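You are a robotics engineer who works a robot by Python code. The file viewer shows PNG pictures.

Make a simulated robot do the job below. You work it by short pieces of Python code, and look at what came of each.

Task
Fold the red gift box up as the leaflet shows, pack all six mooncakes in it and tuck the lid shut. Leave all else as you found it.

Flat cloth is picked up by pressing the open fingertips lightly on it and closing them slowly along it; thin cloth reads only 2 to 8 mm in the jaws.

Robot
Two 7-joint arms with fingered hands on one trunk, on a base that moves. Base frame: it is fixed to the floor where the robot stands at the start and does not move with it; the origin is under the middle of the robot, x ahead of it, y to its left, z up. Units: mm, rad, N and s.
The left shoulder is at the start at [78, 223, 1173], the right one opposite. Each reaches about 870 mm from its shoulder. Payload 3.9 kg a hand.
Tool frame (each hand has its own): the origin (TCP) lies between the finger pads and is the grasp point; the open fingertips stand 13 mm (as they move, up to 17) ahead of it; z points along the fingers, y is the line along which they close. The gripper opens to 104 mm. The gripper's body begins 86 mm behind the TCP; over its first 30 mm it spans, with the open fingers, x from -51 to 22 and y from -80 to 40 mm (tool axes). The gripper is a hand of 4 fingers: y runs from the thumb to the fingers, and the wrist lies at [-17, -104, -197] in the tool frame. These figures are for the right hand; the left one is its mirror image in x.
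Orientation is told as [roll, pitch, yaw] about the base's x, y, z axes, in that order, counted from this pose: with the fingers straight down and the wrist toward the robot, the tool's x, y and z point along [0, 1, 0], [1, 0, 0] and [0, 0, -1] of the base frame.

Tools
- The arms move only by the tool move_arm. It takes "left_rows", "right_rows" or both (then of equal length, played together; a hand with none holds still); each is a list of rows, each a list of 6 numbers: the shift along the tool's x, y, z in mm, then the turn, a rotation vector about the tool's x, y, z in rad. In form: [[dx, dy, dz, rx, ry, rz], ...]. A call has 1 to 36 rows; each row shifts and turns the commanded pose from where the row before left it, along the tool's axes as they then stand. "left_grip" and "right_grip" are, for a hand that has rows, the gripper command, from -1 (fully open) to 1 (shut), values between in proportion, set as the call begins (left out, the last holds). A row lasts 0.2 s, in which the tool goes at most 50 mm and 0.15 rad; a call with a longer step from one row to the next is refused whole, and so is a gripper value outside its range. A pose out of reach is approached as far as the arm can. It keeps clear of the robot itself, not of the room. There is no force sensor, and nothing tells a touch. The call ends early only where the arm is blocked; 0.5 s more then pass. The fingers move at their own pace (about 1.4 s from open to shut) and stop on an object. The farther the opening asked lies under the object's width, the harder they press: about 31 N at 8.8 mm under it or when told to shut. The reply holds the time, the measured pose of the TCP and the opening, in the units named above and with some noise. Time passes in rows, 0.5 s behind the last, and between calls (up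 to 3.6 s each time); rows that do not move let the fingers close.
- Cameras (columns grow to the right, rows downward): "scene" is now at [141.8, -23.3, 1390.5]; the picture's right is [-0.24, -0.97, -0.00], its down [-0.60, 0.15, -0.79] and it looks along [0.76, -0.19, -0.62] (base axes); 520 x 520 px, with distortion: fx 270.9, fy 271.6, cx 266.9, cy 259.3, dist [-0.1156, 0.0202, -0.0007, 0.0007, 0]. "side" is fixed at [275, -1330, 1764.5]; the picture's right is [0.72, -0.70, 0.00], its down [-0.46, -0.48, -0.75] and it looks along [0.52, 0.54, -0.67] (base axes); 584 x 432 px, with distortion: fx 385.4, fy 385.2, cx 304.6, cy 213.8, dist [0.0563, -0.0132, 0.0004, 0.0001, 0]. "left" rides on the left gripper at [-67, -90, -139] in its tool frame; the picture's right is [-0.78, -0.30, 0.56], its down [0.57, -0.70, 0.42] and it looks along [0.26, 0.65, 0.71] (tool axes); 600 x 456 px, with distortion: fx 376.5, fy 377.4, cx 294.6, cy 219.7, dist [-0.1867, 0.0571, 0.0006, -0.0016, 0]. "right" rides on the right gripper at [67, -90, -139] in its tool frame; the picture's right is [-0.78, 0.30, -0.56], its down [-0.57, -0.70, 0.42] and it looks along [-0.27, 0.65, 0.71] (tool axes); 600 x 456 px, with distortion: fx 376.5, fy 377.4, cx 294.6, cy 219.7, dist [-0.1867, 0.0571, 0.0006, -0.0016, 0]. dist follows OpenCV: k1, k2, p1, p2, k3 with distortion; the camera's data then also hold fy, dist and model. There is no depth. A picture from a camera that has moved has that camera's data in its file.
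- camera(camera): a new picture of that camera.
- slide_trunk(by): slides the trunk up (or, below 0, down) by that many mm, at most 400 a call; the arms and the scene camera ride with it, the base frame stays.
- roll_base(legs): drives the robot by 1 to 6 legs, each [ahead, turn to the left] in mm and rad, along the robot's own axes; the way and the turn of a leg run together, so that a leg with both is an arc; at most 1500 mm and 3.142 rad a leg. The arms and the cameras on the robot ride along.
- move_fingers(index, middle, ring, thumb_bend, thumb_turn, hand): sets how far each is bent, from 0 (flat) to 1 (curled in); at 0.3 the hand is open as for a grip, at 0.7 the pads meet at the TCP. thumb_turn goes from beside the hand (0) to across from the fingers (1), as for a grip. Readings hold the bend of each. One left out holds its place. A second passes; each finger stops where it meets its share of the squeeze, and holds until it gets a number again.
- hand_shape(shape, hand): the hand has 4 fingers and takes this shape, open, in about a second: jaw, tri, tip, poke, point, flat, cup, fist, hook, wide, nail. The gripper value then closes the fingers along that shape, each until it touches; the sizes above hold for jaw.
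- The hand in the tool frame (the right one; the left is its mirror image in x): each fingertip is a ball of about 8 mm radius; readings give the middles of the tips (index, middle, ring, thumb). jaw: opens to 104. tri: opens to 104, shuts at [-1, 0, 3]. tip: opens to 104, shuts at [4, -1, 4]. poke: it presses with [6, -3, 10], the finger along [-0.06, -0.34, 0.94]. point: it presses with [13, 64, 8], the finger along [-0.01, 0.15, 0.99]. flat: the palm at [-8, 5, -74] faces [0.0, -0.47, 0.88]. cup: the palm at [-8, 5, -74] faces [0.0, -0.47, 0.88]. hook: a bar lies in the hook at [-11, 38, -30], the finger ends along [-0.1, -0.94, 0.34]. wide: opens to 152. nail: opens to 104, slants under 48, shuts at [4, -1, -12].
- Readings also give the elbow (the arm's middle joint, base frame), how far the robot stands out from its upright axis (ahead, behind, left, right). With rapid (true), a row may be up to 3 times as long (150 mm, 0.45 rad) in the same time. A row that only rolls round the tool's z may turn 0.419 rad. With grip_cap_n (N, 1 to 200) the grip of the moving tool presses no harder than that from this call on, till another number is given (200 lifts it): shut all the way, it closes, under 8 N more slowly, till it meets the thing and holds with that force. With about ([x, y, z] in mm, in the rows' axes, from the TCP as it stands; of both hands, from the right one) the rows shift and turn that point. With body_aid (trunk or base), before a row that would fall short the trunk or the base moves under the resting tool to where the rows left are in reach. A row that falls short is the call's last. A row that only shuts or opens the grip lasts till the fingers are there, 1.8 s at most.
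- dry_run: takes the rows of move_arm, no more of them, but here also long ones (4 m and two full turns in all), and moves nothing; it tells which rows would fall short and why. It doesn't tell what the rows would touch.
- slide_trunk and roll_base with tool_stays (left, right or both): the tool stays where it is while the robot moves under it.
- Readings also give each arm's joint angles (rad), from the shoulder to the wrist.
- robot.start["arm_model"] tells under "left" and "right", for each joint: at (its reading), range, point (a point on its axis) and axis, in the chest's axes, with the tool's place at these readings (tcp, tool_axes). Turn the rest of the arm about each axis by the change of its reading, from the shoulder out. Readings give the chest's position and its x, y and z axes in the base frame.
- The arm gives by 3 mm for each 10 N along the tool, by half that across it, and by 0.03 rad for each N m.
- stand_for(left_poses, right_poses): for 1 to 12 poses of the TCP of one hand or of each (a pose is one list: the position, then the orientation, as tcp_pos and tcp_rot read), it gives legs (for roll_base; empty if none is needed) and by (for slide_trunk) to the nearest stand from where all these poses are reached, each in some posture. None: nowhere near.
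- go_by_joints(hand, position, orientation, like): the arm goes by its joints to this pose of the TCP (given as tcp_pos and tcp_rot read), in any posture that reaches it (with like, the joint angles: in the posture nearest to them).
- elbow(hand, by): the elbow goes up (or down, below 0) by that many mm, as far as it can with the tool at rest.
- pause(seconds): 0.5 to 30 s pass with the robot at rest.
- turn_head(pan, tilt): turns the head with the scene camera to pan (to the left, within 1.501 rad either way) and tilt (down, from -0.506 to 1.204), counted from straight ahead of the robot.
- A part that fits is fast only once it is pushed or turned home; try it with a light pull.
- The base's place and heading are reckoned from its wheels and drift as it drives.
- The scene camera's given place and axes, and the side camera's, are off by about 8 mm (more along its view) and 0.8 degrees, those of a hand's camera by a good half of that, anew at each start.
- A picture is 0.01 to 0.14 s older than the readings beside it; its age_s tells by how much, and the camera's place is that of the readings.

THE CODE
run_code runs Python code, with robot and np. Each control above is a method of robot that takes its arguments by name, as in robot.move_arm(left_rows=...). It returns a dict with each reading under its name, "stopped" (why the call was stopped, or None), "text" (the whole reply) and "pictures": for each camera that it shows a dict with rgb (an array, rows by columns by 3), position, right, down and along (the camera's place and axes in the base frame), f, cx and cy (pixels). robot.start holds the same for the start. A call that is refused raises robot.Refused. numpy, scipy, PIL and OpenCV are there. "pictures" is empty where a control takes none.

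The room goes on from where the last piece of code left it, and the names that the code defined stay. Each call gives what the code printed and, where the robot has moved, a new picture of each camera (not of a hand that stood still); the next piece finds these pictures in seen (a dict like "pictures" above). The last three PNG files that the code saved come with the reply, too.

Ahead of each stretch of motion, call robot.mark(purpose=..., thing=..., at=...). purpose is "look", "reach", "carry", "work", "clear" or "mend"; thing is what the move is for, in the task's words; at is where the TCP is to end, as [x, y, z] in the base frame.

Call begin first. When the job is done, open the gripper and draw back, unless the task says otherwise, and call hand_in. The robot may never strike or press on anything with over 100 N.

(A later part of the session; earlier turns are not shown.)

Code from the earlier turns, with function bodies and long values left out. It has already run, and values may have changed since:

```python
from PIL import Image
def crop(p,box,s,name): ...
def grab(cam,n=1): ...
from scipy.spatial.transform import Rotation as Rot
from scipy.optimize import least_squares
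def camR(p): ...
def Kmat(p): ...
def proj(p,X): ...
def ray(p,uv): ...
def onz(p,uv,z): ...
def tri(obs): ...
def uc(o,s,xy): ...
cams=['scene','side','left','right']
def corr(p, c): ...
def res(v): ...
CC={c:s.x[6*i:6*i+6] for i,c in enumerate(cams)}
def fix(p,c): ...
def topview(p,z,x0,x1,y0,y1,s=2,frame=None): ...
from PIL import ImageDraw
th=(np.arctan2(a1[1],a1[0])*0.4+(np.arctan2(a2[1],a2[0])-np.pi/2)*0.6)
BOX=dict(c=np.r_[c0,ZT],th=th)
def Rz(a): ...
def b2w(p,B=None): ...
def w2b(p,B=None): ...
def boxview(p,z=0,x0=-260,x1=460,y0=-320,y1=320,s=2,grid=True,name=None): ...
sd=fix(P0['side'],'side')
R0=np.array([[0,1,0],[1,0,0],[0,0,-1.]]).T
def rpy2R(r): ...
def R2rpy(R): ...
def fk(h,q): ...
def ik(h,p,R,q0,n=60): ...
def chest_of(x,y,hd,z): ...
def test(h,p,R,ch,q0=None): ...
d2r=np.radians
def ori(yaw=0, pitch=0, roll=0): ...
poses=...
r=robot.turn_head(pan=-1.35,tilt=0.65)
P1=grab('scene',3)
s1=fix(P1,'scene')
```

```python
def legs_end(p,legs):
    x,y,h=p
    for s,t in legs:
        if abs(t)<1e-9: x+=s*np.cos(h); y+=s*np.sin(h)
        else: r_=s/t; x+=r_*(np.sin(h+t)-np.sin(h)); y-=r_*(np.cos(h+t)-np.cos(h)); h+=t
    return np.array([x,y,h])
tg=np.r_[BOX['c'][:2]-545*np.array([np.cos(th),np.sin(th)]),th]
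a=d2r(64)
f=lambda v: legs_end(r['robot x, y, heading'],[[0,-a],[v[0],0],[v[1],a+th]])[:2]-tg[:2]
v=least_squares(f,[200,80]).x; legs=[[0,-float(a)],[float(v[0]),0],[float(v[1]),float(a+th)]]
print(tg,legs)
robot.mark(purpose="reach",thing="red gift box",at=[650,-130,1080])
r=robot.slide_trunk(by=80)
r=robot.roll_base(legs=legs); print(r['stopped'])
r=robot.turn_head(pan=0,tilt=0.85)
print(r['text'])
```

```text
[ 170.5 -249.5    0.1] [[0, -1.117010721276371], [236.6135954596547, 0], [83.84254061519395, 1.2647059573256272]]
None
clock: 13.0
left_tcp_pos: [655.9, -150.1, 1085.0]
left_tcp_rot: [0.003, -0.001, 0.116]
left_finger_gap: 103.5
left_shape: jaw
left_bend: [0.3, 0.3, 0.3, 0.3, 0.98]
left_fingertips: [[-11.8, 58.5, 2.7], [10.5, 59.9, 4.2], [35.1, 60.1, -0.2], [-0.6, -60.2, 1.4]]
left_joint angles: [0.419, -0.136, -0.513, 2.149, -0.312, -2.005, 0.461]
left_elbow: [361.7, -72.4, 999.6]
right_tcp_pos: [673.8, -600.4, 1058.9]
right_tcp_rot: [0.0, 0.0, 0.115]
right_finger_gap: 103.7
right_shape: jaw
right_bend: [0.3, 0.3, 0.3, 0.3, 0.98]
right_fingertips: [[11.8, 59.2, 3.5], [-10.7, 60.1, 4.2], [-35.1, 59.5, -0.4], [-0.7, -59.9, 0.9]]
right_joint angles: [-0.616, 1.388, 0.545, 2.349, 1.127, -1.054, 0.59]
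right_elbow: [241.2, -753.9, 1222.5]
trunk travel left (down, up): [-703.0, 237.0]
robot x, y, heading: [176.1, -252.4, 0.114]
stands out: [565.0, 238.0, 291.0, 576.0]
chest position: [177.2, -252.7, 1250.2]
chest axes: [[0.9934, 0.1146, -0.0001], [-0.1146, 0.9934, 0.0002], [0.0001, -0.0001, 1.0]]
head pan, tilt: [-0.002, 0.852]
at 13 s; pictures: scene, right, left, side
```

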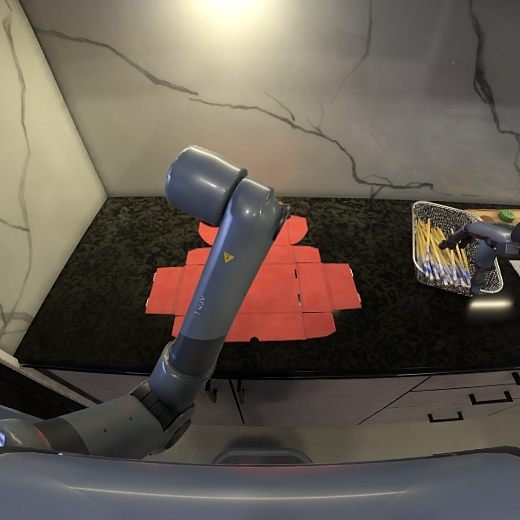

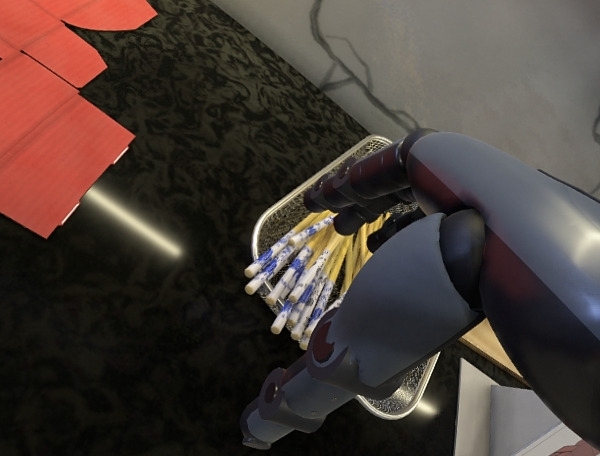

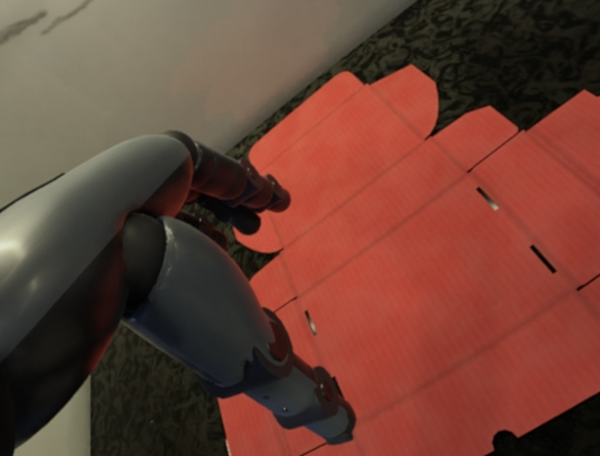

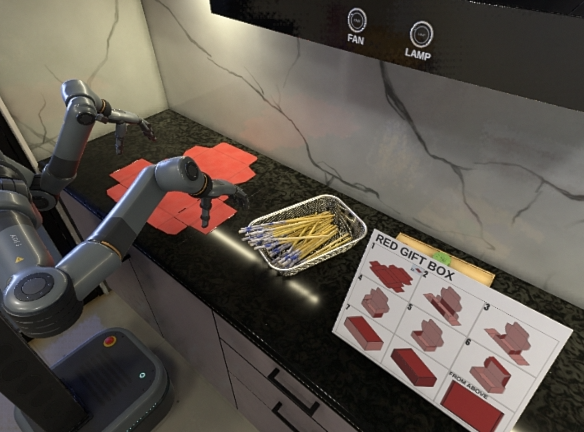

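```python
# ---- box model (box frame: x back, y left, z up; inner (upper) face of the blank at z=0)
def T(R=np.eye(3),t=(0,0,0)):
    M=np.eye(4); M[:3,:3]=R; M[:3,3]=t; return M
def hinge(p,ax,deg):
    R=Rot.from_rotvec(np.array(ax,float)*d2r(deg)).as_matrix(); p=np.array([p[0],p[1],-0.8]); return T(R,p-R@p)
def panels(A):
    g=lambda k:A.get(k,0); P={}
    P['floor']=(np.eye(4),[(-79,-124),(79.5,-124),(79.5,124),(-79,124)])
    F=hinge((-79,0),(0,1,0),g('F')); B=hinge((79.5,0),(0,-1,0),g('B'))
    P['F']=(F,[(-79,-121),(-79,121),(-151.5,121),(-151.5,11),(-143.7,7.8),(-140.5,0),(-143.7,-7.8),(-151.5,-11),(-151.5,-121)])
    P['B']=(B,[(79.5,-120.5),(153.5,-120.5),(153.5,120.5),(79.5,120.5)])
    L=B@hinge((153.5,0),(0,-1,0),g('L')); P['L']=(L,[(153.5,-113),(308,-113),(308,113),(153.5,113)])
    P['T']=(L@hinge((308,0),(0,-1,0),g('T')),[(308,-110),(358,-109.5),(371,-104),(377,-91),(377,91),(371,104),(358,109.5),(308,110)])
    for s,n in((1,'l'),(-1,'r')):
        m=lambda L_:[(x,s*y) for x,y in L_]
        P['EF'+n]=(F@hinge((0,s*120.7),(s,0,0),g('EF'+n)),m([(-82,120.7),(-82,192),(-85,195.3),(-133.5,195.3),(-146,171),(-149,120.7)]))
        P['EB'+n]=(B@hinge((0,s*120.5),(s,0,0),g('EB'+n)),m([(82.5,120.5),(82.5,192),(85,195.3),(134.5,195.3),(147,171),(150,120.5)]))
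        Sd=hinge((0,s*124),(s,0,0),g('S'+n)); P['S'+n]=(Sd,m([(-80,124),(-80,197),(80.5,197),(80.5,124)]))
        Rm=Sd@hinge((0,s*197),(s,0,0),g('I'+n)/2); P['R'+n]=(Rm,m([(-76.5,197),(-76.5,203.7),(77,203.7),(77,197)]))
        P['I'+n]=(Rm@hinge((0,s*203.7),(s,0,0),g('I'+n)/2),m([(-76.5,203.7),(-73.3,273.7),(-55,273.7),(-52,276.5),(-30,276.5),(-27,273.7),(27,273.7),(30,276.5),(52,276.5),(55,273.7),(73.3,273.7),(77,203.7)]))
        P['D'+n]=(L@hinge((0,s*113),(s,0,0),g('D'+n)),m([(155,113),(158,127),(168,142),(190,160),(220,176.5),(277,176.5),(301,113)]))
    out={k:(np.c_[np.array(v),np.zeros(len(v)),np.ones(len(v))]@M.T)[:,:3] for k,(M,v) in P.items()}
    for s in(1,-1):
        for e in(1,-1): out['slot%d%d'%(s,e)]=np.array([(e*26,s*115.2,0),(e*58,s*115.2,0),(e*58,s*119.5,0),(e*26,s*119.5,0)])
    return out
ANG={}
SIDE_OFF=dict(t=np.zeros(3),a=0.0)   # true world -> odometry frame
def fix(p,c):
    q=corr(p,CC[c])
    if c=='side':
        R=Rz(SIDE_OFF['a']); o=np.array([710,-170,0.])
        q['position']=R@(q['position']-o)+o+SIDE_OFF['t']
        for k in('right','down','along'): q[k]=R@q[k]
    return q
def overlay(p,A=None,box=None,s=2,B=None,name=None,pts=None,only=None,lines=True):
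    A=ANG if A is None else A; H,W=p['rgb'].shape[:2]; box=box or (0,0,W,H)
    im=Image.fromarray(p['rgb']).crop(box); im=im.resize((int(im.width*s),int(im.height*s)),Image.BICUBIC); d=ImageDraw.Draw(im,'RGBA')
    tf=lambda uv:(uv+0.5-np.array(box[:2]))*s
    if lines:
      for k,v in panels(A).items():
        if only and k not in only: continue
        v=b2w(v,B)
        for a,b in zip(v,np.roll(v,-1,0)):
            X=a+np.linspace(0,1,8)[:,None]*(b-a); dd=X-p['position']
            if ((dd@p['along'])<0.5*np.linalg.norm(dd,axis=1)).any(): continue
            d.line([tuple(u) for u in tf(proj(p,X))],fill=(0,255,255,170),width=1)
    if pts is not None:
        for u in tf(proj(p,pts)): d.ellipse([u[0]-3,u[1]-3,u[0]+3,u[1]+3],outline=(255,255,0,255))
    if name: im.save(name)
    return im
def redness(rgb):
    f=rgb.astype(np.float32); return f[...,0]-0.5*(f[...,1]+f[...,2])
from scipy.ndimage import map_coordinates
def edge_obs(p,A,B,rng=8,keys=None):
    red=redness(p['rgb']); out=[]; H,W=red.shape
    for k,v in panels(A).items():
        if keys and k not in keys: continue
        if k.startswith('slot'): continue
        for i in range(len(v)):
            a,b=v[i],v[(i+1)%len(v)]; L=np.linalg.norm(b-a)
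            if L<17: continue
            for t in np.linspace(0.12,0.88,max(2,int(L/8))):
                X=b2w([a+t*(b-a),a+(t+0.01)*(b-a)],B); dd=X[0]-p['position']
                if dd@p['along']<0.55*np.linalg.norm(dd): continue
                u=proj(p,X); tn=u[1]-u[0]; n=np.array([-tn[1],tn[0]])/np.linalg.norm(tn)
                if not(rng+4<u[0,0]<W-rng-4 and rng+4<u[0,1]<H-rng-4): continue
                ss=np.arange(-rng-3,rng+3.01,0.25); pr=map_coordinates(red,[u[0,1]+ss*n[1],u[0,0]+ss*n[0]],order=1)
                lo,hi=sorted([pr[:8].mean(),pr[-8:].mean()])
                if hi<60 or lo>18: continue
                mid=(lo+hi)/2; cr=np.where(np.diff(np.sign(pr-mid))!=0)[0]
                if len(cr)!=1: continue
                j=cr[0]; s0=ss[j]+0.25*(mid-pr[j])/(pr[j+1]-pr[j])
                out.append((k,i,t,u[0]+s0*n,n))
    return out
def eres(p,obs,A,B):
    if not obs: return np.zeros(0)
    Pn=panels(A); X=np.array([Pn[k][i]+t*(Pn[k][(i+1)%len(Pn[k])]-Pn[k][i]) for k,i,t,u,n in obs])
    return ((proj(p,b2w(X,B))-np.array([o[3] for o in obs]))*np.array([o[4] for o in obs])).sum(1)
def fitbox(ps,A,B,free=(),pose=True,z=False,rngs=(12,6,3),keys=None):
    A=dict(A); B=dict(c=B['c'].copy(),th=B['th'])
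    for rng in rngs:
        ob=[edge_obs(p,A,B,rng,keys) for p in ps]
        def mk(v):
            A2=dict(A); 
            for i,k in enumerate(free): A2[k]=A.get(k,0)+v[4+i]
            return A2,dict(c=B['c']+np.array([v[0]*pose,v[1]*pose,v[2]*z]),th=B['th']+v[3]*pose/200)
        f=lambda v:np.r_[np.concatenate([eres(p,o,*mk(v)) for p,o in zip(ps,ob)]),v*0.02]
        s=least_squares(f,np.zeros(4+len(free)),loss='cauchy',f_scale=max(0.7,rng/4)); A,B=mk(s.x)
    return A,B,[(len(o),round(float(np.median(np.abs(eres(p,o,A,B)))),2) if o else None) for p,o in zip(ps,ob)]
def showB(B): return (B['c'].round(1).tolist(),round(float(np.degrees(B['th'])),2))
P2={c:grab(c,3) for c in cams}
for c in cams:
    A,B,info=fitbox([fix(P2[c],c)],{},BOX,z=(c in('left',)),rngs=(20,10,5,3) if c in('left','right') else (8,5,3)); print(c,showB(B),info)
A,B,info=fitbox([fix(P2[c],c) for c in('scene','left','right')],{},BOX,z=True,rngs=(16,10,5,3)); print(showB(B),info)
overlay(fix(P2['left'],'left'),B=B,name='a.png');overlay(fix(P2['right'],'right'),B=B,name='b.png');overlay(fix(P2['scene'],'scene'),B=B,box=(120,180,400,380),s=4,name='c.png')
```

```text
scene ([715.5, -166.2, 864.3], 8.38) [(220, 0.23)]
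side ([709.5, -168.0, 864.3], 8.48) [(318, 0.56)]
left ([717.2, -167.8, 862.8], 8.9) [(123, 0.34)]
right ([714.7, -168.6, 864.3], 8.61) [(54, 0.17)]
([717.1, -166.6, 862.4], 8.48) [(220, 0.39), (122, 0.61), (53, 0.32)]
at 13 s; pictures: a.png, b.png, c.png
```

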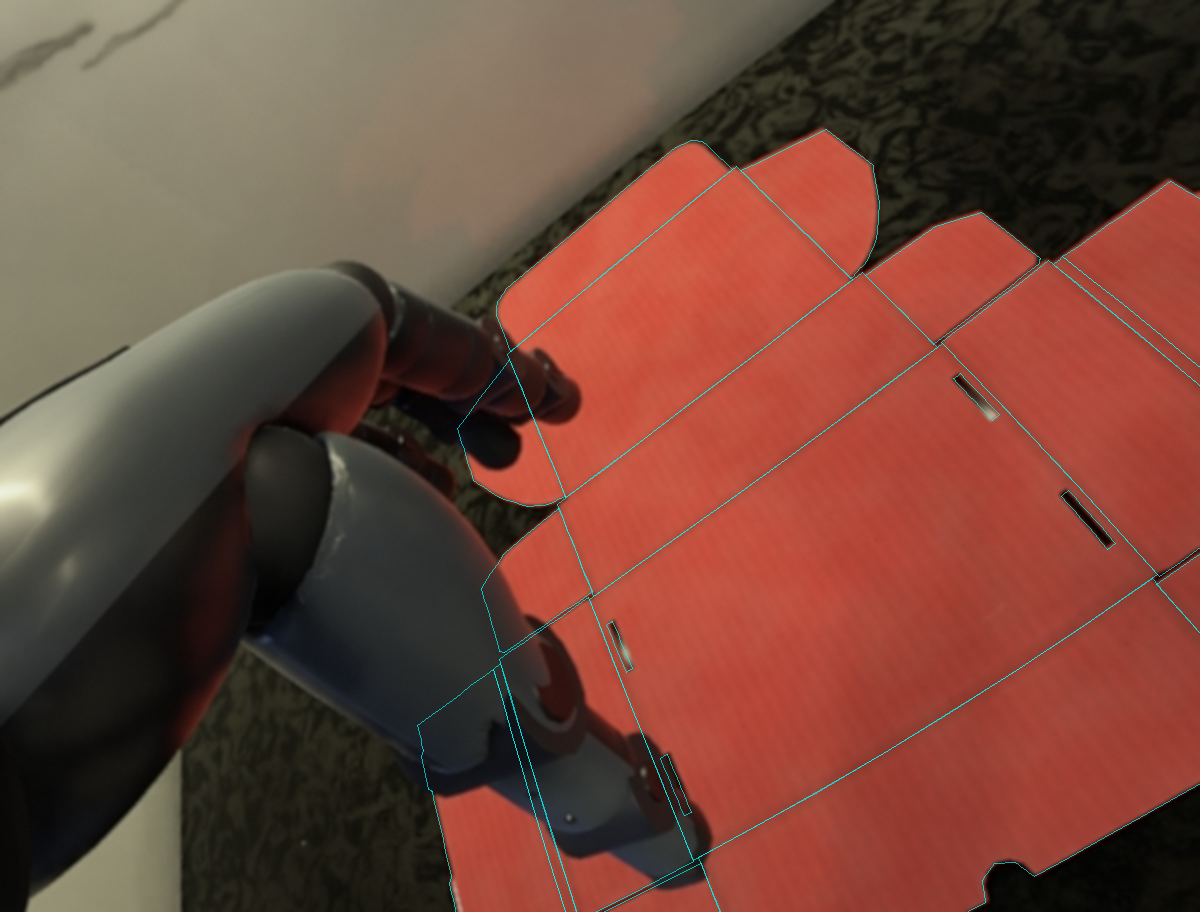

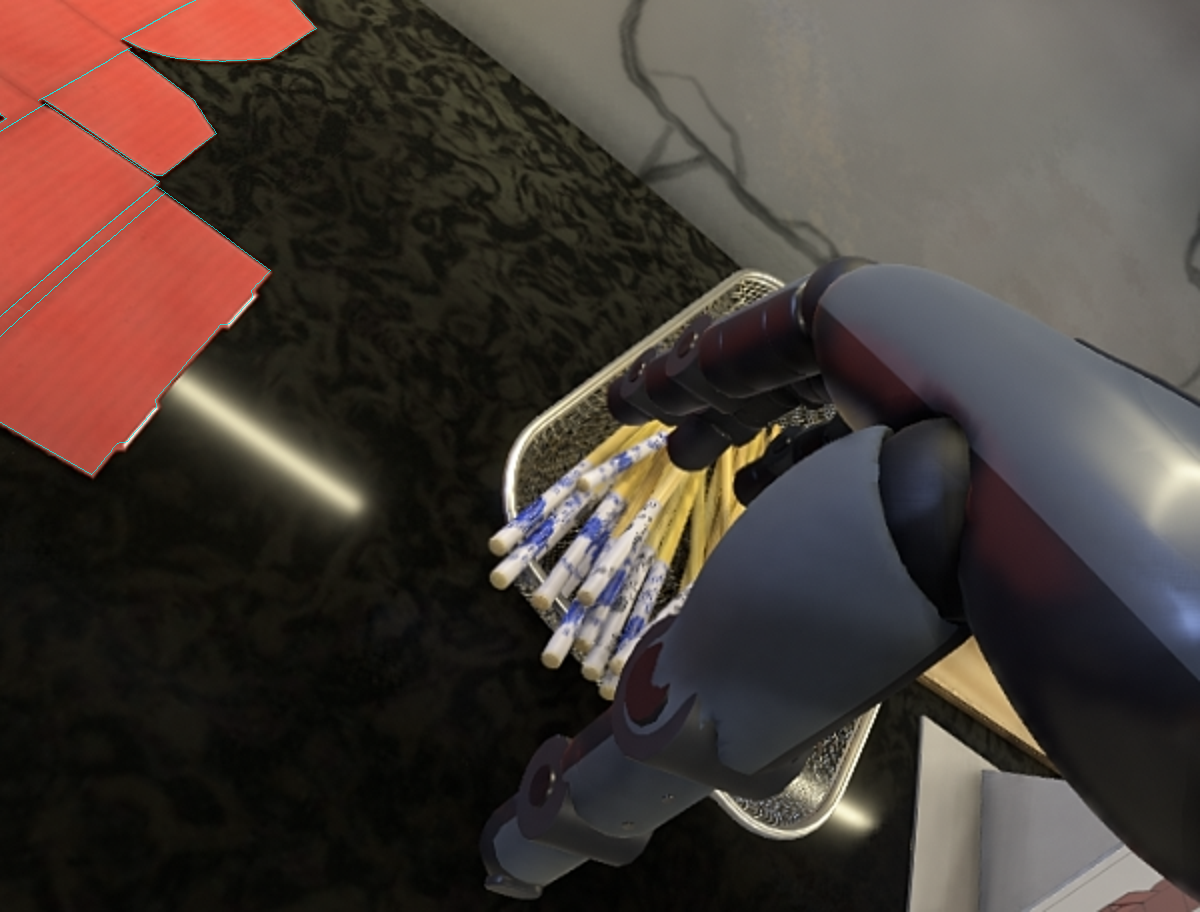

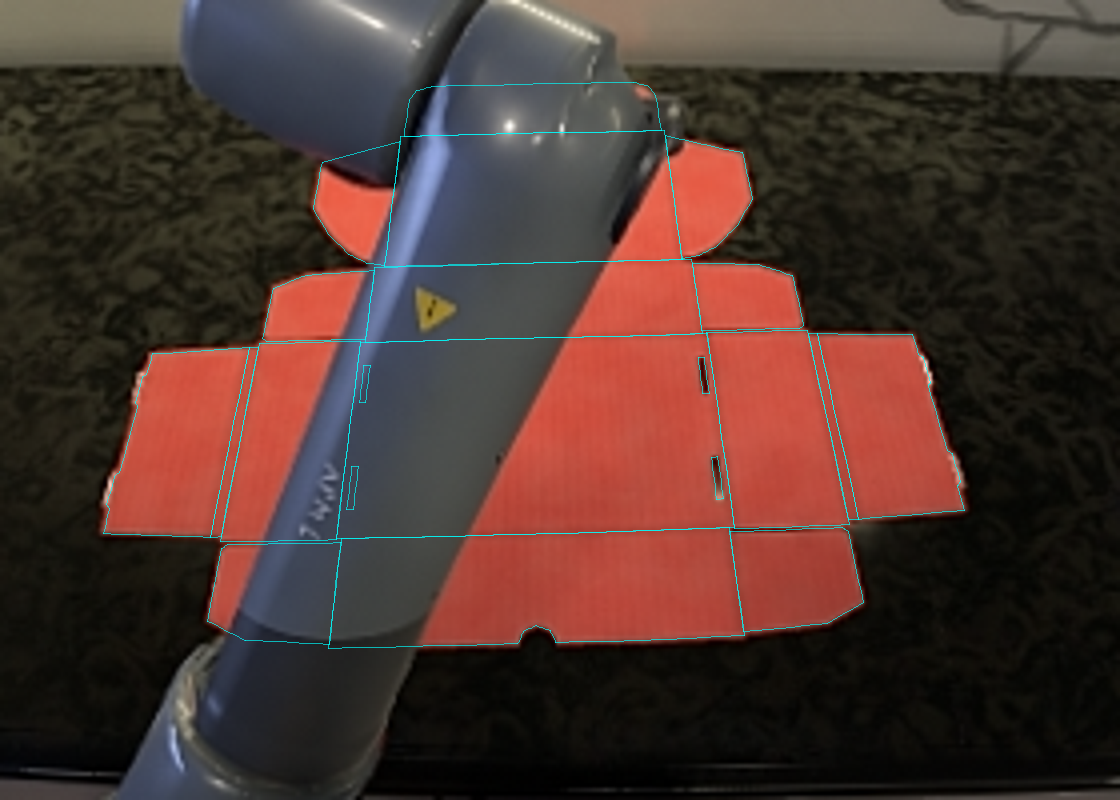

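```python
BOX=dict(c=np.array([716.5,-167.0,863.0]),th=d2r(8.5)); SIDE_OFF['t']=np.array([7,1,-1.0])
from scipy.spatial.transform import Slerp
LAST=r
def meas(h,r=None):
    r=r or LAST; return np.array(r[h+'_tcp_pos'],float),rpy2R(r[h+'_tcp_rot'])
CMD={h:meas(h) for h in('left','right')}
def W(p,yaw=0,pitch=0,roll=0):  # box-frame pose -> world
    return b2w(p),Rz(BOX['th'])@ori(yaw,pitch,roll)
def interp(start,wps,v=35,w=0.12,n=None):
    # poses for rows along waypoints; each wp=(p,R) or (p,R,v)
    out=[]; p0,R0_=start
    for wp in wps:
        p,R=wp[:2]; vv=wp[2] if len(wp)>2 else v
        rv=Rot.from_matrix(R0_.T@R).as_rotvec()
        k=max(1,int(np.ceil(max(np.linalg.norm(p-p0)/vv,np.linalg.norm(rv)/w)-1e-6)))
        if n and len(wps)==1: k=max(k,n)
        for i in range(1,k+1): out.append((p0+(p-p0)*i/k,R0_@Rot.from_rotvec(rv*i/k).as_matrix()))
        p0,R0_=p,R
    return out
def torows(start,ps):
    rows=[]; p0,R=start
    for p,R1 in ps:
        rows.append([float(x) for x in np.r_[R.T@(p-p0),Rot.from_matrix(R.T@R1).as_rotvec()]]); p0,R=p,R1
    return rows
def plan(left=None,right=None,v=35,w=0.12,pad=0):
    ps={h:interp(CMD[h],x,v,w) for h,x in(('left',left),('right',right)) if x is not None}
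    n=max(len(x) for x in ps.values())+pad
    for h in ps:
        ps[h]=ps[h]+[ps[h][-1]]*(n-len(ps[h]))
    return ps
def dry(left=None,right=None,**k):
    ps=plan(left,right,**k); r=robot.dry_run(**{h+'_rows':torows(CMD[h],ps[h])[:36] for h in ps}); print(len(list(ps.values())[0]),r['text'][:700]); return r
def tips(h,r=None):
    r=r or LAST; p,R=meas(h,r); return w2b(p+np.array(r[h+'_fingertips'])@R.T)
def status(hs=('left','right')):
    for h in hs:
        p,R=meas(h); e=Rz(BOX['th']).T@(p-CMD[h][0]); er=np.degrees(Rot.from_matrix(R@CMD[h][1].T).as_rotvec())
        print(h,'tcp',w2b(p),'err',e,er,'gap',LAST[h+'_finger_gap'],'tips',tips(h).round(1).tolist(),'elbow',w2b(LAST[h+'_elbow']).round())
def mv(left=None,right=None,lg=None,rg=None,v=35,w=0.12,pad=0,quiet=False,**kw):
    global LAST
    ps=plan(left,right,v,w,pad); n=len(list(ps.values())[0]); i=0
    while i<n:
        m=n-i if n-i<=36 else min(36,(n-i+1)//2 if n-i<72 else 36)
        a={h+'_rows':torows(CMD[h],ps[h][i:i+m]) for h in ps}
        if i==0:
            if lg is not None: a['left_grip']=float(lg)
            if rg is not None: a['right_grip']=float(rg)
        LAST=robot.move_arm(**a,**kw)
        for h in ps: CMD[h]=ps[h][i+m-1]
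        i+=m
        if LAST['stopped']:
            print('STOPPED',LAST['stopped']); status(list(ps))
            for h in ps: CMD[h]=meas(h)
            return False
    if not quiet: status(list(ps))
    return True
def mark(purpose,thing,pb): robot.mark(purpose=purpose,thing=thing,at=[float(x) for x in b2w(pb)])
def g_of(gap): return 1-2*gap/104
Lp=W((15,55,45),-60); Rp=W((-135,-55,60),0)
dry([Lp],[W((-135,-200,130),0),Rp])
```

```text
12 every row is in reach
left fingertips at the last pose, as now bent (base frame): [[750.0, -165.0, 903.0], [769.0, -151.0, 902.0], [788.0, -136.0, 906.0], [686.0, -64.0, 905.0]]
right fingertips at the last pose, as now bent (base frame): [[646.0, -220.0, 920.0], [651.0, -243.0, 919.0], [654.0, -266.0, 923.0], [530.0, -250.0, 922.0]]
at 13 s; pictures: scene, side
```

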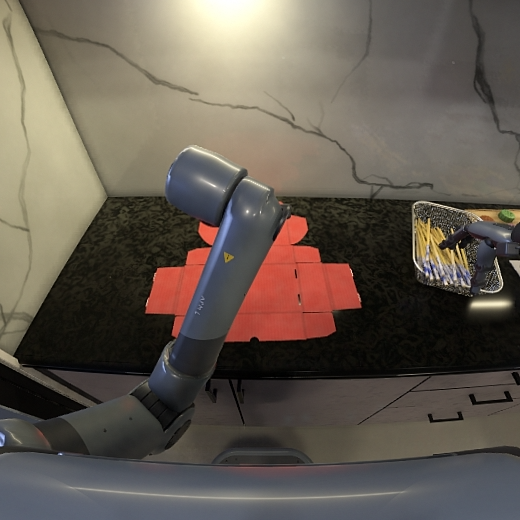

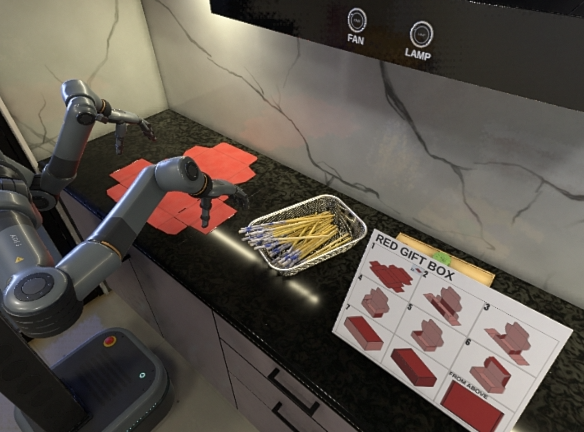

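```python
mark("reach","red gift box: front wall",(-135,-55,60))
LAST=robot.hand_shape(shape='nail',hand='right'); print(LAST['right_fingertips'],LAST['right_bend'],LAST['right_finger_gap'])
mv([W((12,55,110),-60,0)+(14,)],[W((-135,-200,130),0),W((-135,-70,70),0)],lg=g_of(70),rg=g_of(36),w=0.1)
print(LAST['text'])
```

```text
[[12.1, 57.5, 4.3], [-11.3, -3.1, -44.7], [-29.9, -7.4, -49.3], [-0.7, -59.9, 0.9]] [0.32, 0.92, 0.93, 0.3, 0.98] 98.2
left tcp [ 11.   54.4 108.5] err [-1.  -0.6 -1.5] [-0.2  0.1  0. ] gap 68.2 tips [[22.6, 12.1, 104.6], [42.3, 22.6, 104.0], [61.5, 33.7, 108.6], [-10.9, 92.9, 104.7]] elbow [-309.  290.  151.]
right tcp [-137.3  -69.7   68.9] err [-2.3  0.3 -1.1] [ 0.  -0.1 -0.1] gap 35.1 tips [[-113.8, -60.7, 80.8], [-141.2, -80.2, 114.6], [-145.5, -98.8, 123.1], [-162.8, -69.0, 82.5]] elbow [-486. -266.   99.]
clock: 18.2
left_tcp_pos: [719.3, -111.6, 971.5]
left_tcp_rot: [-0.004, -0.002, -0.898]
left_finger_gap: 68.2
left_shape: jaw
left_bend: [0.43, 0.43, 0.43, 0.45, 0.99]
left_fingertips: [[-11.1, 42.4, 4.0], [11.2, 43.2, 4.5], [33.4, 43.2, -0.1], [0.4, -44.3, 3.7]]
left_joint angles: [0.435, 0.356, -0.335, 1.929, 0.792, -1.532, -0.295]
left_elbow: [368.2, 74.5, 1013.8]
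right_tcp_pos: [591.0, -256.2, 931.9]
right_tcp_rot: [0.0, -0.001, 0.147]
right_finger_gap: 35.1
right_shape: nail
right_bend: [0.68, 0.93, 0.95, 0.48, 1.0]
right_fingertips: [[9.0, 23.5, -11.9], [-10.5, -3.8, -45.7], [-29.1, -8.1, -54.2], [0.6, -25.5, -13.6]]
right_joint angles: [-0.065, 0.204, -0.817, 2.285, -0.356, -1.614, 0.7]
right_elbow: [275.3, -501.9, 962.3]
left joints allow a turn about the tool's z of: [3.142, -1.92]
right joints allow a turn about the tool's z of: [0.698, -4.712]
trunk travel left (down, up): [-703.0, 237.0]
robot x, y, heading: [176.1, -252.4, 0.114]
stands out: [629.0, 238.0, 373.0, 338.0]
chest position: [177.1, -253.1, 1250.8]
chest axes: [[0.9934, 0.1146, -0.0002], [-0.1146, 0.9934, 0.0002], [0.0002, -0.0002, 1.0]]
head pan, tilt: [-0.002, 0.852]
at 18 s; pictures: scene, right, left, side
```

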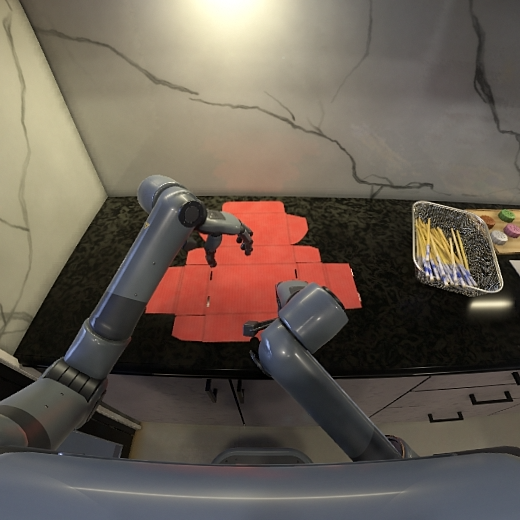

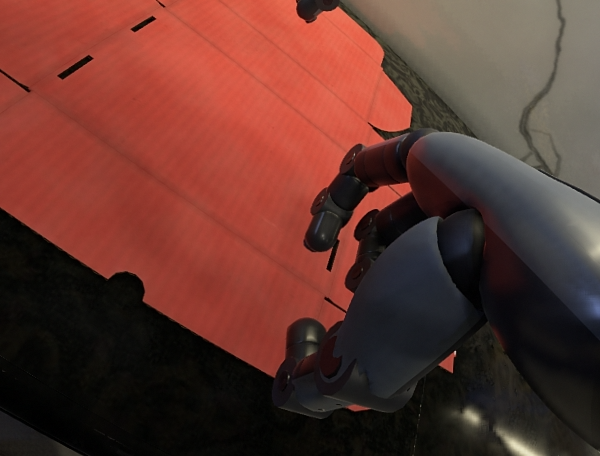

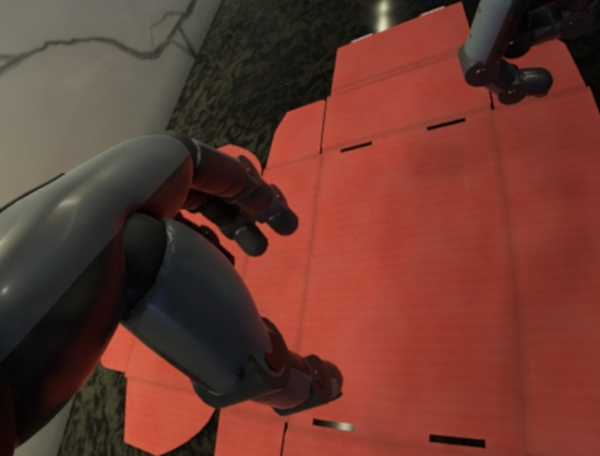

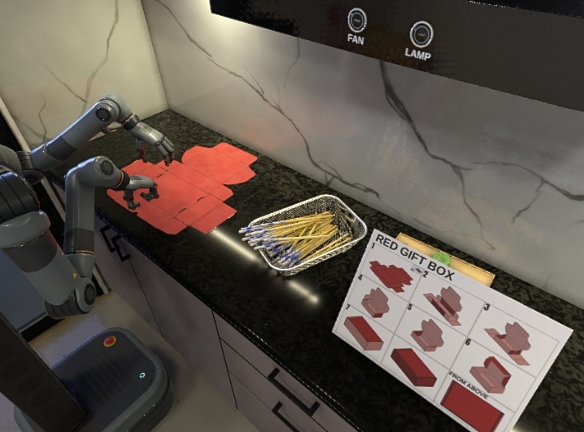

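```python
P3={c:grab(c,4) for c in cams}
def bright(p,g=0.6):
    q=dict(p); q['rgb']=(255*(p['rgb']/255.)**g).astype(np.uint8); return q
tp=b2w(tips('right'))
overlay(bright(fix(P3['right'],'right')),box=(250,130,430,440),s=4.5,pts=tp,name='a.png',lines=False)
overlay(bright(fix(P3['left'],'left')),box=(440,0,600,130),s=7,pts=tp,name='b.png',lines=False)
overlay(bright(fix(P3['side'],'side')),box=(90,150,190,230),s=10,pts=tp,name='c.png',lines=False)
for c in cams:
    A,B,info=fitbox([fix(P3[c],c)],{},BOX,z=(c in('left','right')),rngs=(12,8,5,3) if c in('left','right') else (5,3)); print(c,showB(B),info)
```

```text
scene ([716.4, -167.4, 863.0], 8.48) [(206, 0.39)]
side ([716.0, -168.5, 863.0], 8.72) [(234, 0.27)]
left ([716.3, -171.7, 862.0], 8.77) [(107, 0.38)]
right ([715.2, -168.6, 861.6], 8.57) [(71, 0.32)]
at 18 s; pictures: a.png, b.png, c.png
```

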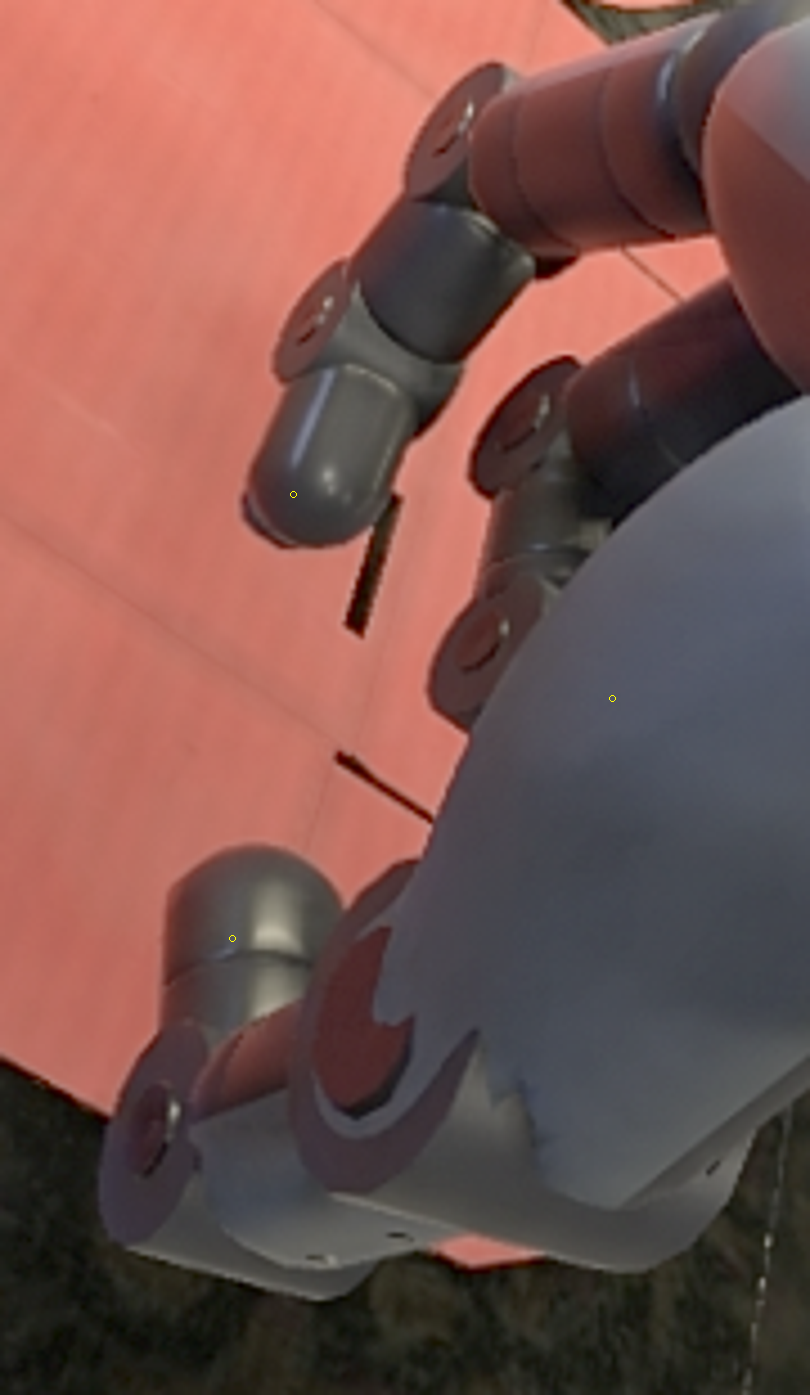

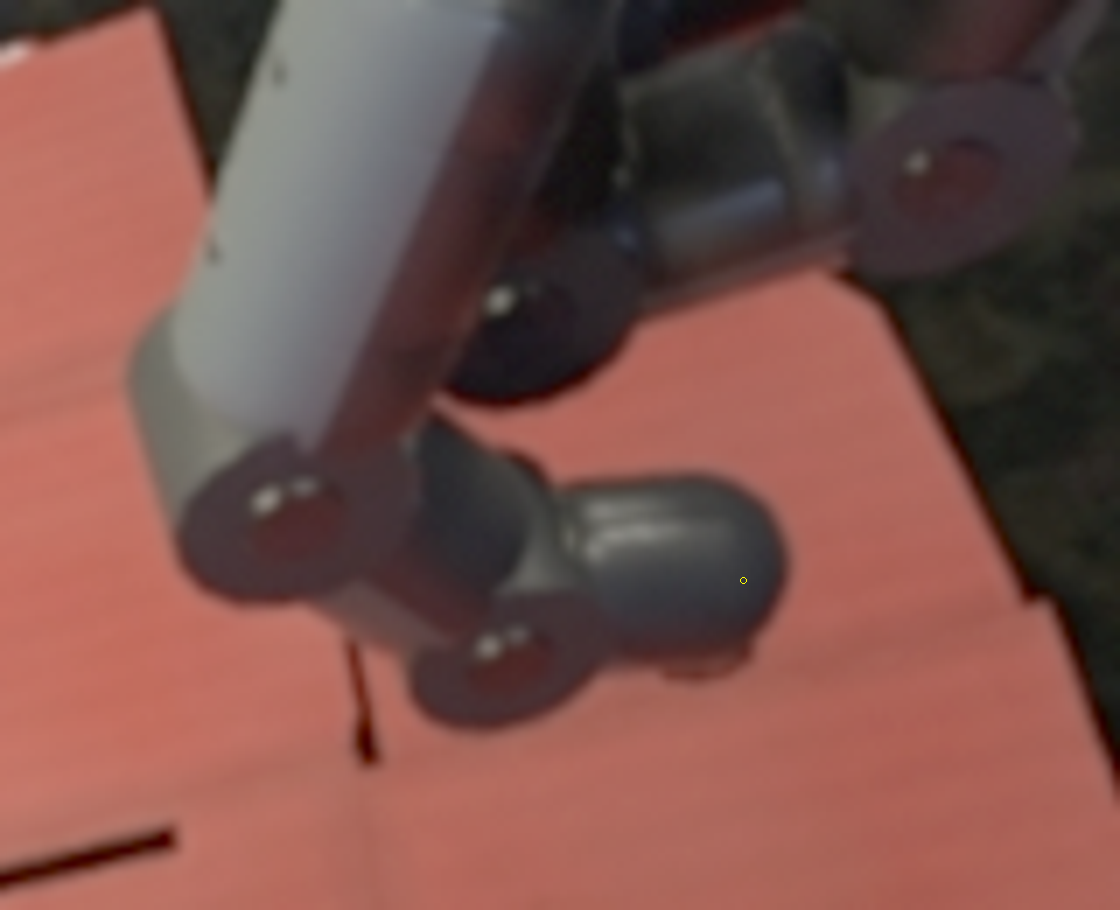

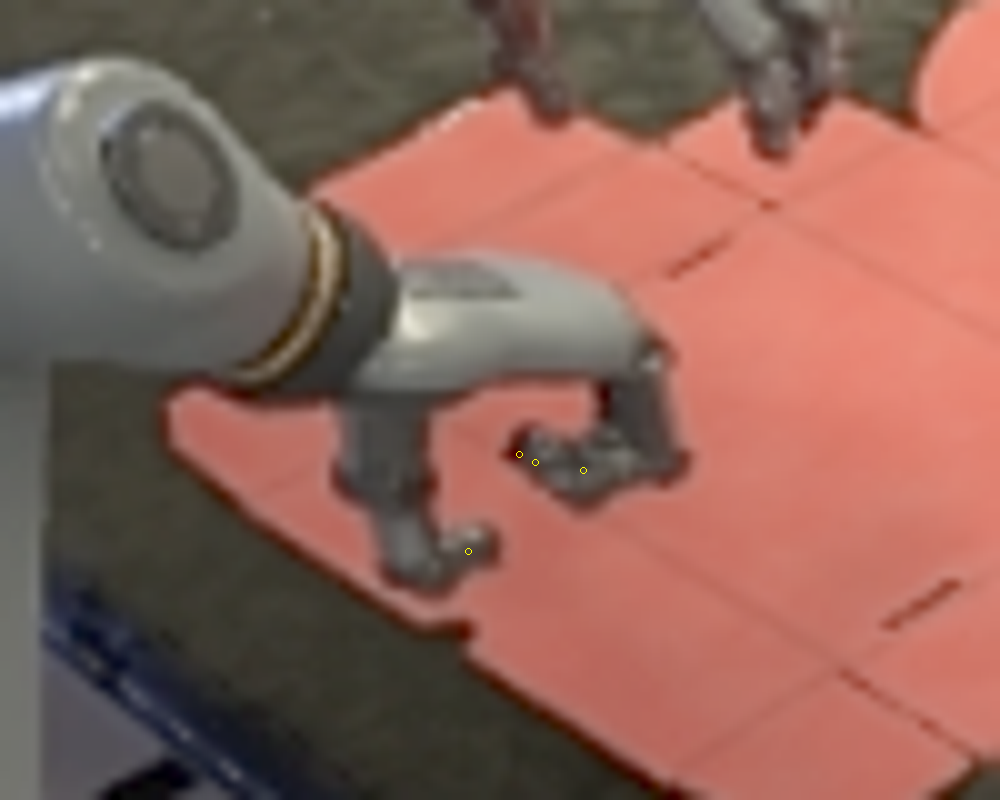

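```python
pr,pl,ps_=fix(P3['right'],'right'),fix(P3['left'],'left'),fix(P3['side'],'side')
p,R=meas('right')
for n,a,b in [('PIP',(450,128),(295,525)),('DIP',(315,318),(515,660)),('tipball',(322,478),(700,565)),('nail',(262,530),(715,672)),('midPIP',(528,420),(545,320)),('midDIP',(483,650),(955,180))]:
    X,e=tri([(pr,uc((250,130),4.5,a)),(pl,uc((440,0),7,b))]); print(n,R.T@(X-p),e)
def onplane_tool(pc,uv,x):
    d=R.T@ray(pc,uv)[0]; o=R.T@(pc['position']-p); return o+d*(x-o[0])/d[0]
for n,a,x in [('thIP',(155,1125),9),('thMCP',(360,1020),11),('thtip',(255,930),0.6),('itip',(322,478),9),('DIP',(315,318),18),('PIP',(450,128),21)]: print(n,onplane_tool(pr,uc((250,130),4.5,a),x))
```

```text
PIP [ 19.3  53.4 -39.7] [array([-0.8,  0.1]), array([-0.4, -0.7])]
DIP [ 16.6  40.9 -17.8] [array([-0.3,  0. ]), array([-0.2, -0.3])]
tipball [  7.4  26.4 -13.3] [array([-0.6,  0.1]), array([-0.3, -0.5])]
nail [ 6.3 26.1 -0.4] [array([-1. ,  0.1]), array([-0.5, -0.8])]
midPIP [ -4.1  33.7 -31.1] [array([-1.6,  0.2]), array([-0.7, -1.4])]
midDIP [ -6.5   5.4 -30. ] [array([-0.8,  0.1]), array([-0.3, -0.6])]
thIP [  9.  -48.9 -26.5]
thMCP [ 11.  -45.6 -52.5]
thtip [  0.6 -25.4 -17. ]
itip [  9.   23.  -17.2]
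DIP [ 18.   37.2 -21.5]
PIP [ 21.   48.  -43.9]
at 18 s; pictures: none, as the robot has not moved
```

```python
BOX['c']=np.array([715.8,-168.6,862.0]); BOX['th']=d2r(8.6)
def AT(pt,pb,yaw=0,pitch=0,roll=0):
    R=Rz(BOX['th'])@ori(yaw,pitch,roll); return b2w(pb)-R@np.array(pt,float),R
def where(h,pt): p,R=meas(h); return w2b(p+R@np.array(pt,float))
THN=np.array([0.6,-22.5,-2.6])
mark("reach","red gift box: hold its floor, nail to the front wall's edge",(-140,-55,10))
mv([W((12,55,30),-60),W((12,55,17),-60)+(7,)],[AT(THN,(-161,-55,20),0,10)+(25,),AT(THN,(-161,-55,6),0,10)+(7,)])
print(where('right',THN),LAST['left_fingertips'],LAST['right_fingertips'])
mv([W((12,55,10),-60)],[AT(THN,(-161,-55,0),0,10)],v=3)
print(where('right',THN),LAST['left_fingertips'],LAST['right_fingertips'])
```

```text
left tcp [10.6 55.2 16.6] err [-1.4  0.2 -0.4] [-0.2  0.1  0.1] gap 68.2 tips [[22.2, 13.0, 12.7], [41.9, 23.4, 12.1], [61.1, 34.6, 16.7], [-11.3, 93.8, 12.8]] elbow [-341.  292.  137.]
right tcp [-138.9  -54.7    7.6] err [-0.6  0.9  0.3] [-0.2 -0.1 -0.2] gap 35.1 tips [[-116.6, -46.3, 23.0], [-150.7, -65.1, 52.0], [-156.5, -83.6, 59.6], [-166.4, -54.0, 16.6]] elbow [-529. -291.  106.]
[-161.6  -54.1    6.2] [[-11.1, 42.4, 4.0], [11.2, 43.2, 4.5], [33.4, 43.2, -0.1], [0.4, -44.3, 3.7]] [[8.5, 24.7, -11.3], [-10.5, -3.8, -45.7], [-29.1, -8.1, -54.2], [0.6, -25.5, -13.6]]
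left tcp [11.2 53.3 13.9] err [-0.8 -1.7  3.9] [-0.3 -0.3  0. ] gap 71.9 tips [[22.8, 11.0, 10.2], [41.6, 23.5, 10.5], [61.7, 32.6, 14.3], [-10.6, 91.9, 9.9]] elbow [-342.  294.  135.]
right tcp [-138.8  -55.3    0.9] err [-0.4  0.3 -0.4] [-0.1 -0.  -0.2] gap 35.1 tips [[-116.4, -46.8, 16.3], [-150.6, -65.6, 45.3], [-156.3, -84.2, 52.9], [-166.3, -54.5, 9.9]] elbow [-530. -295.  109.]
[-161.4  -54.6   -0.5] [[-11.1, 42.4, 4.0], [11.4, 41.0, 3.7], [33.4, 43.2, -0.1], [0.4, -44.3, 3.7]] [[8.5, 24.7, -11.3], [-10.5, -3.8, -45.7], [-29.1, -8.1, -54.2], [0.6, -25.5, -13.6]]
at 21 s; pictures: scene, right, left, side
```

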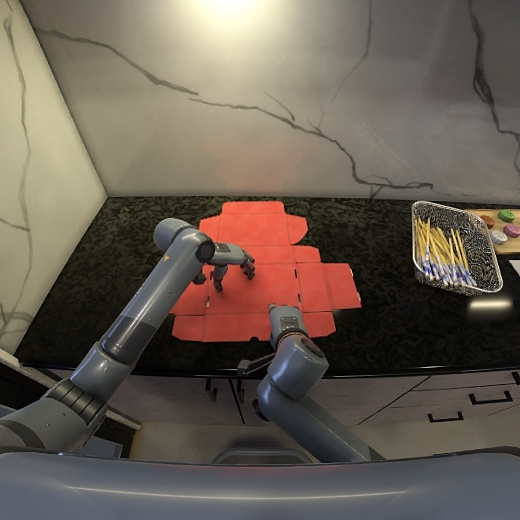

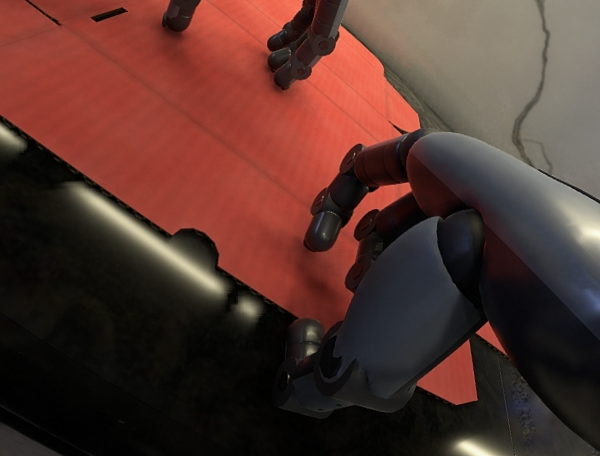

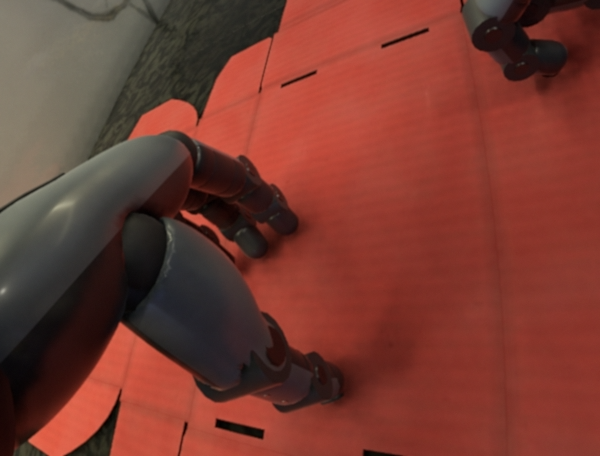

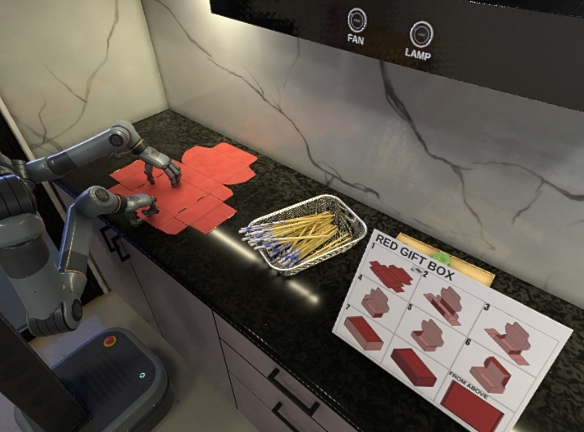

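```python
mv(None,[AT(THN,(-160,-55,-3),0,10)],v=3)
print(where('right',THN),LAST['right_fingertips'])
P4={c:grab(c,2) for c in('right','left')}
overlay(bright(fix(P4['right'],'right')),box=(200,200,420,440),s=4.5,pts=b2w(np.r_[tips('right'),[where('right',THN)]]),name='a.png')
```

```text
right tcp [-138.1  -54.5   -1.8] err [-0.7  1.1 -0.1] [-0.1 -0.  -0.2] gap 35.5 tips [[-115.7, -46.0, 13.6], [-149.8, -64.8, 42.6], [-155.6, -83.4, 50.2], [-166.6, -53.5, 6.0]] elbow [-531. -292.  108.]
[-160.7  -53.8   -3.2] [[8.5, 24.7, -11.3], [-10.5, -3.8, -45.7], [-29.1, -8.1, -54.2], [0.8, -26.7, -12.6]]
at 22 s; pictures: scene, left, side, a.png
```

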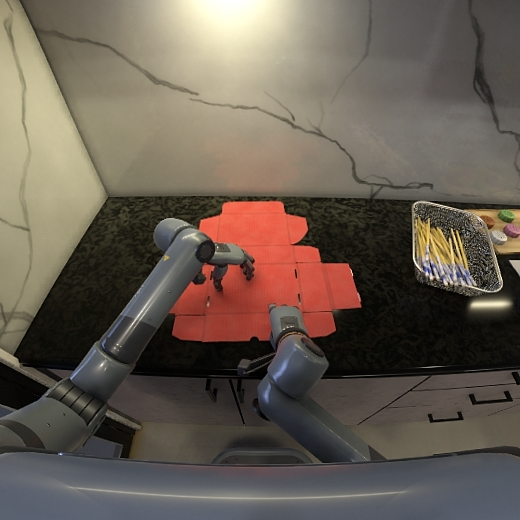

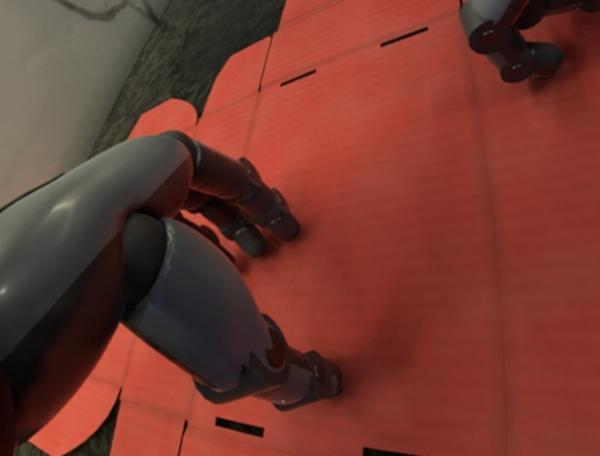

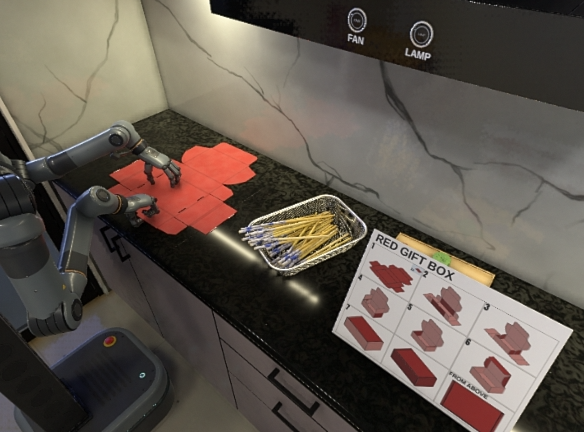

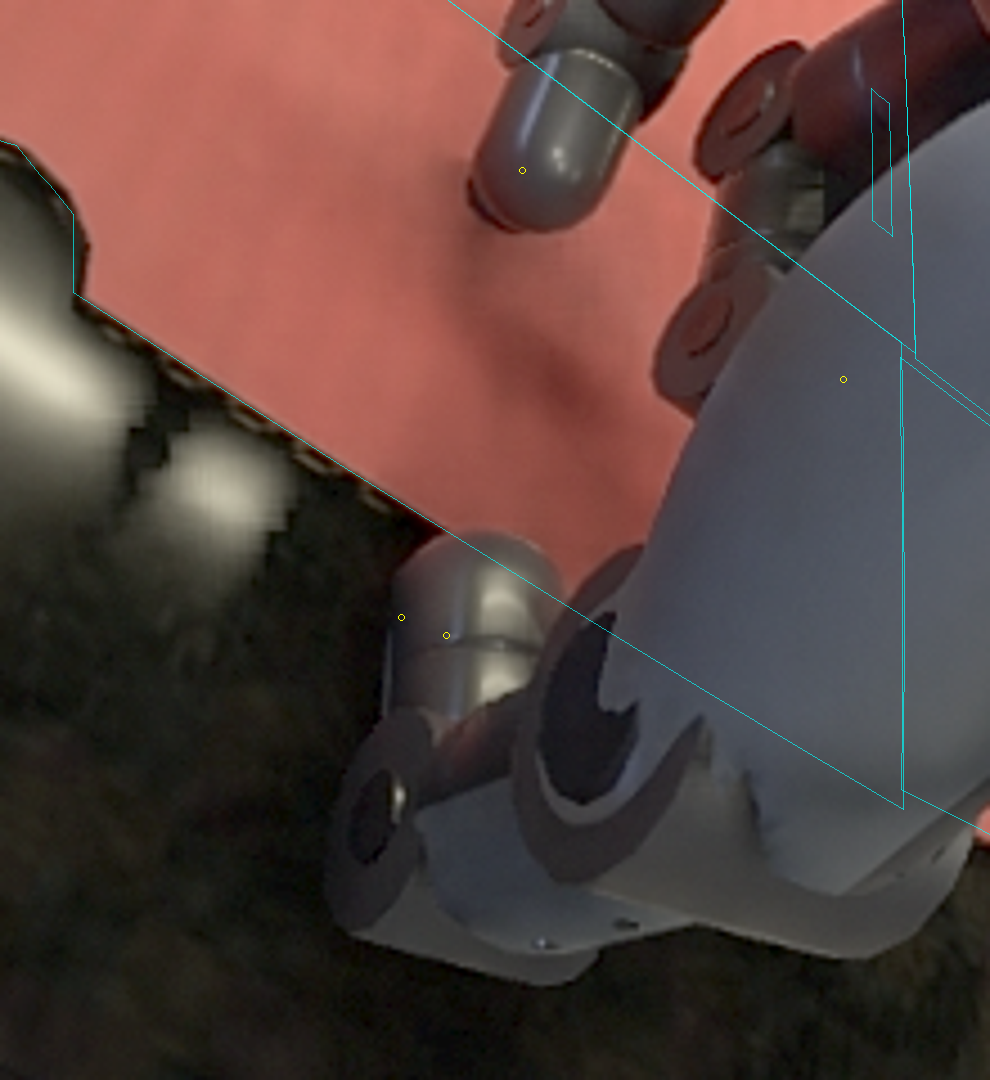

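```python
mv(None,[AT(THN,(-159,-55,-5.5),0,10)],v=3)
print(where('right',THN),LAST['right_fingertips'],LAST['right_bend'])
```

```text
right tcp [-137.5  -54.5   -3.1] err [-1.1  1.1  1.1] [-0.1  0.1 -0.2] gap 36.6 tips [[-115.1, -46.0, 12.3], [-149.1, -64.8, 41.3], [-154.9, -83.4, 49.0], [-167.4, -53.0, 5.9]] elbow [-526. -295.  106.]
[-160.1  -53.8   -4.4] [[8.5, 24.7, -11.3], [-10.5, -3.8, -45.7], [-29.1, -8.1, -54.2], [1.3, -27.9, -14.0]] [0.68, 0.93, 0.95, 0.47, 1.0]
at 23 s; pictures: scene, side
```

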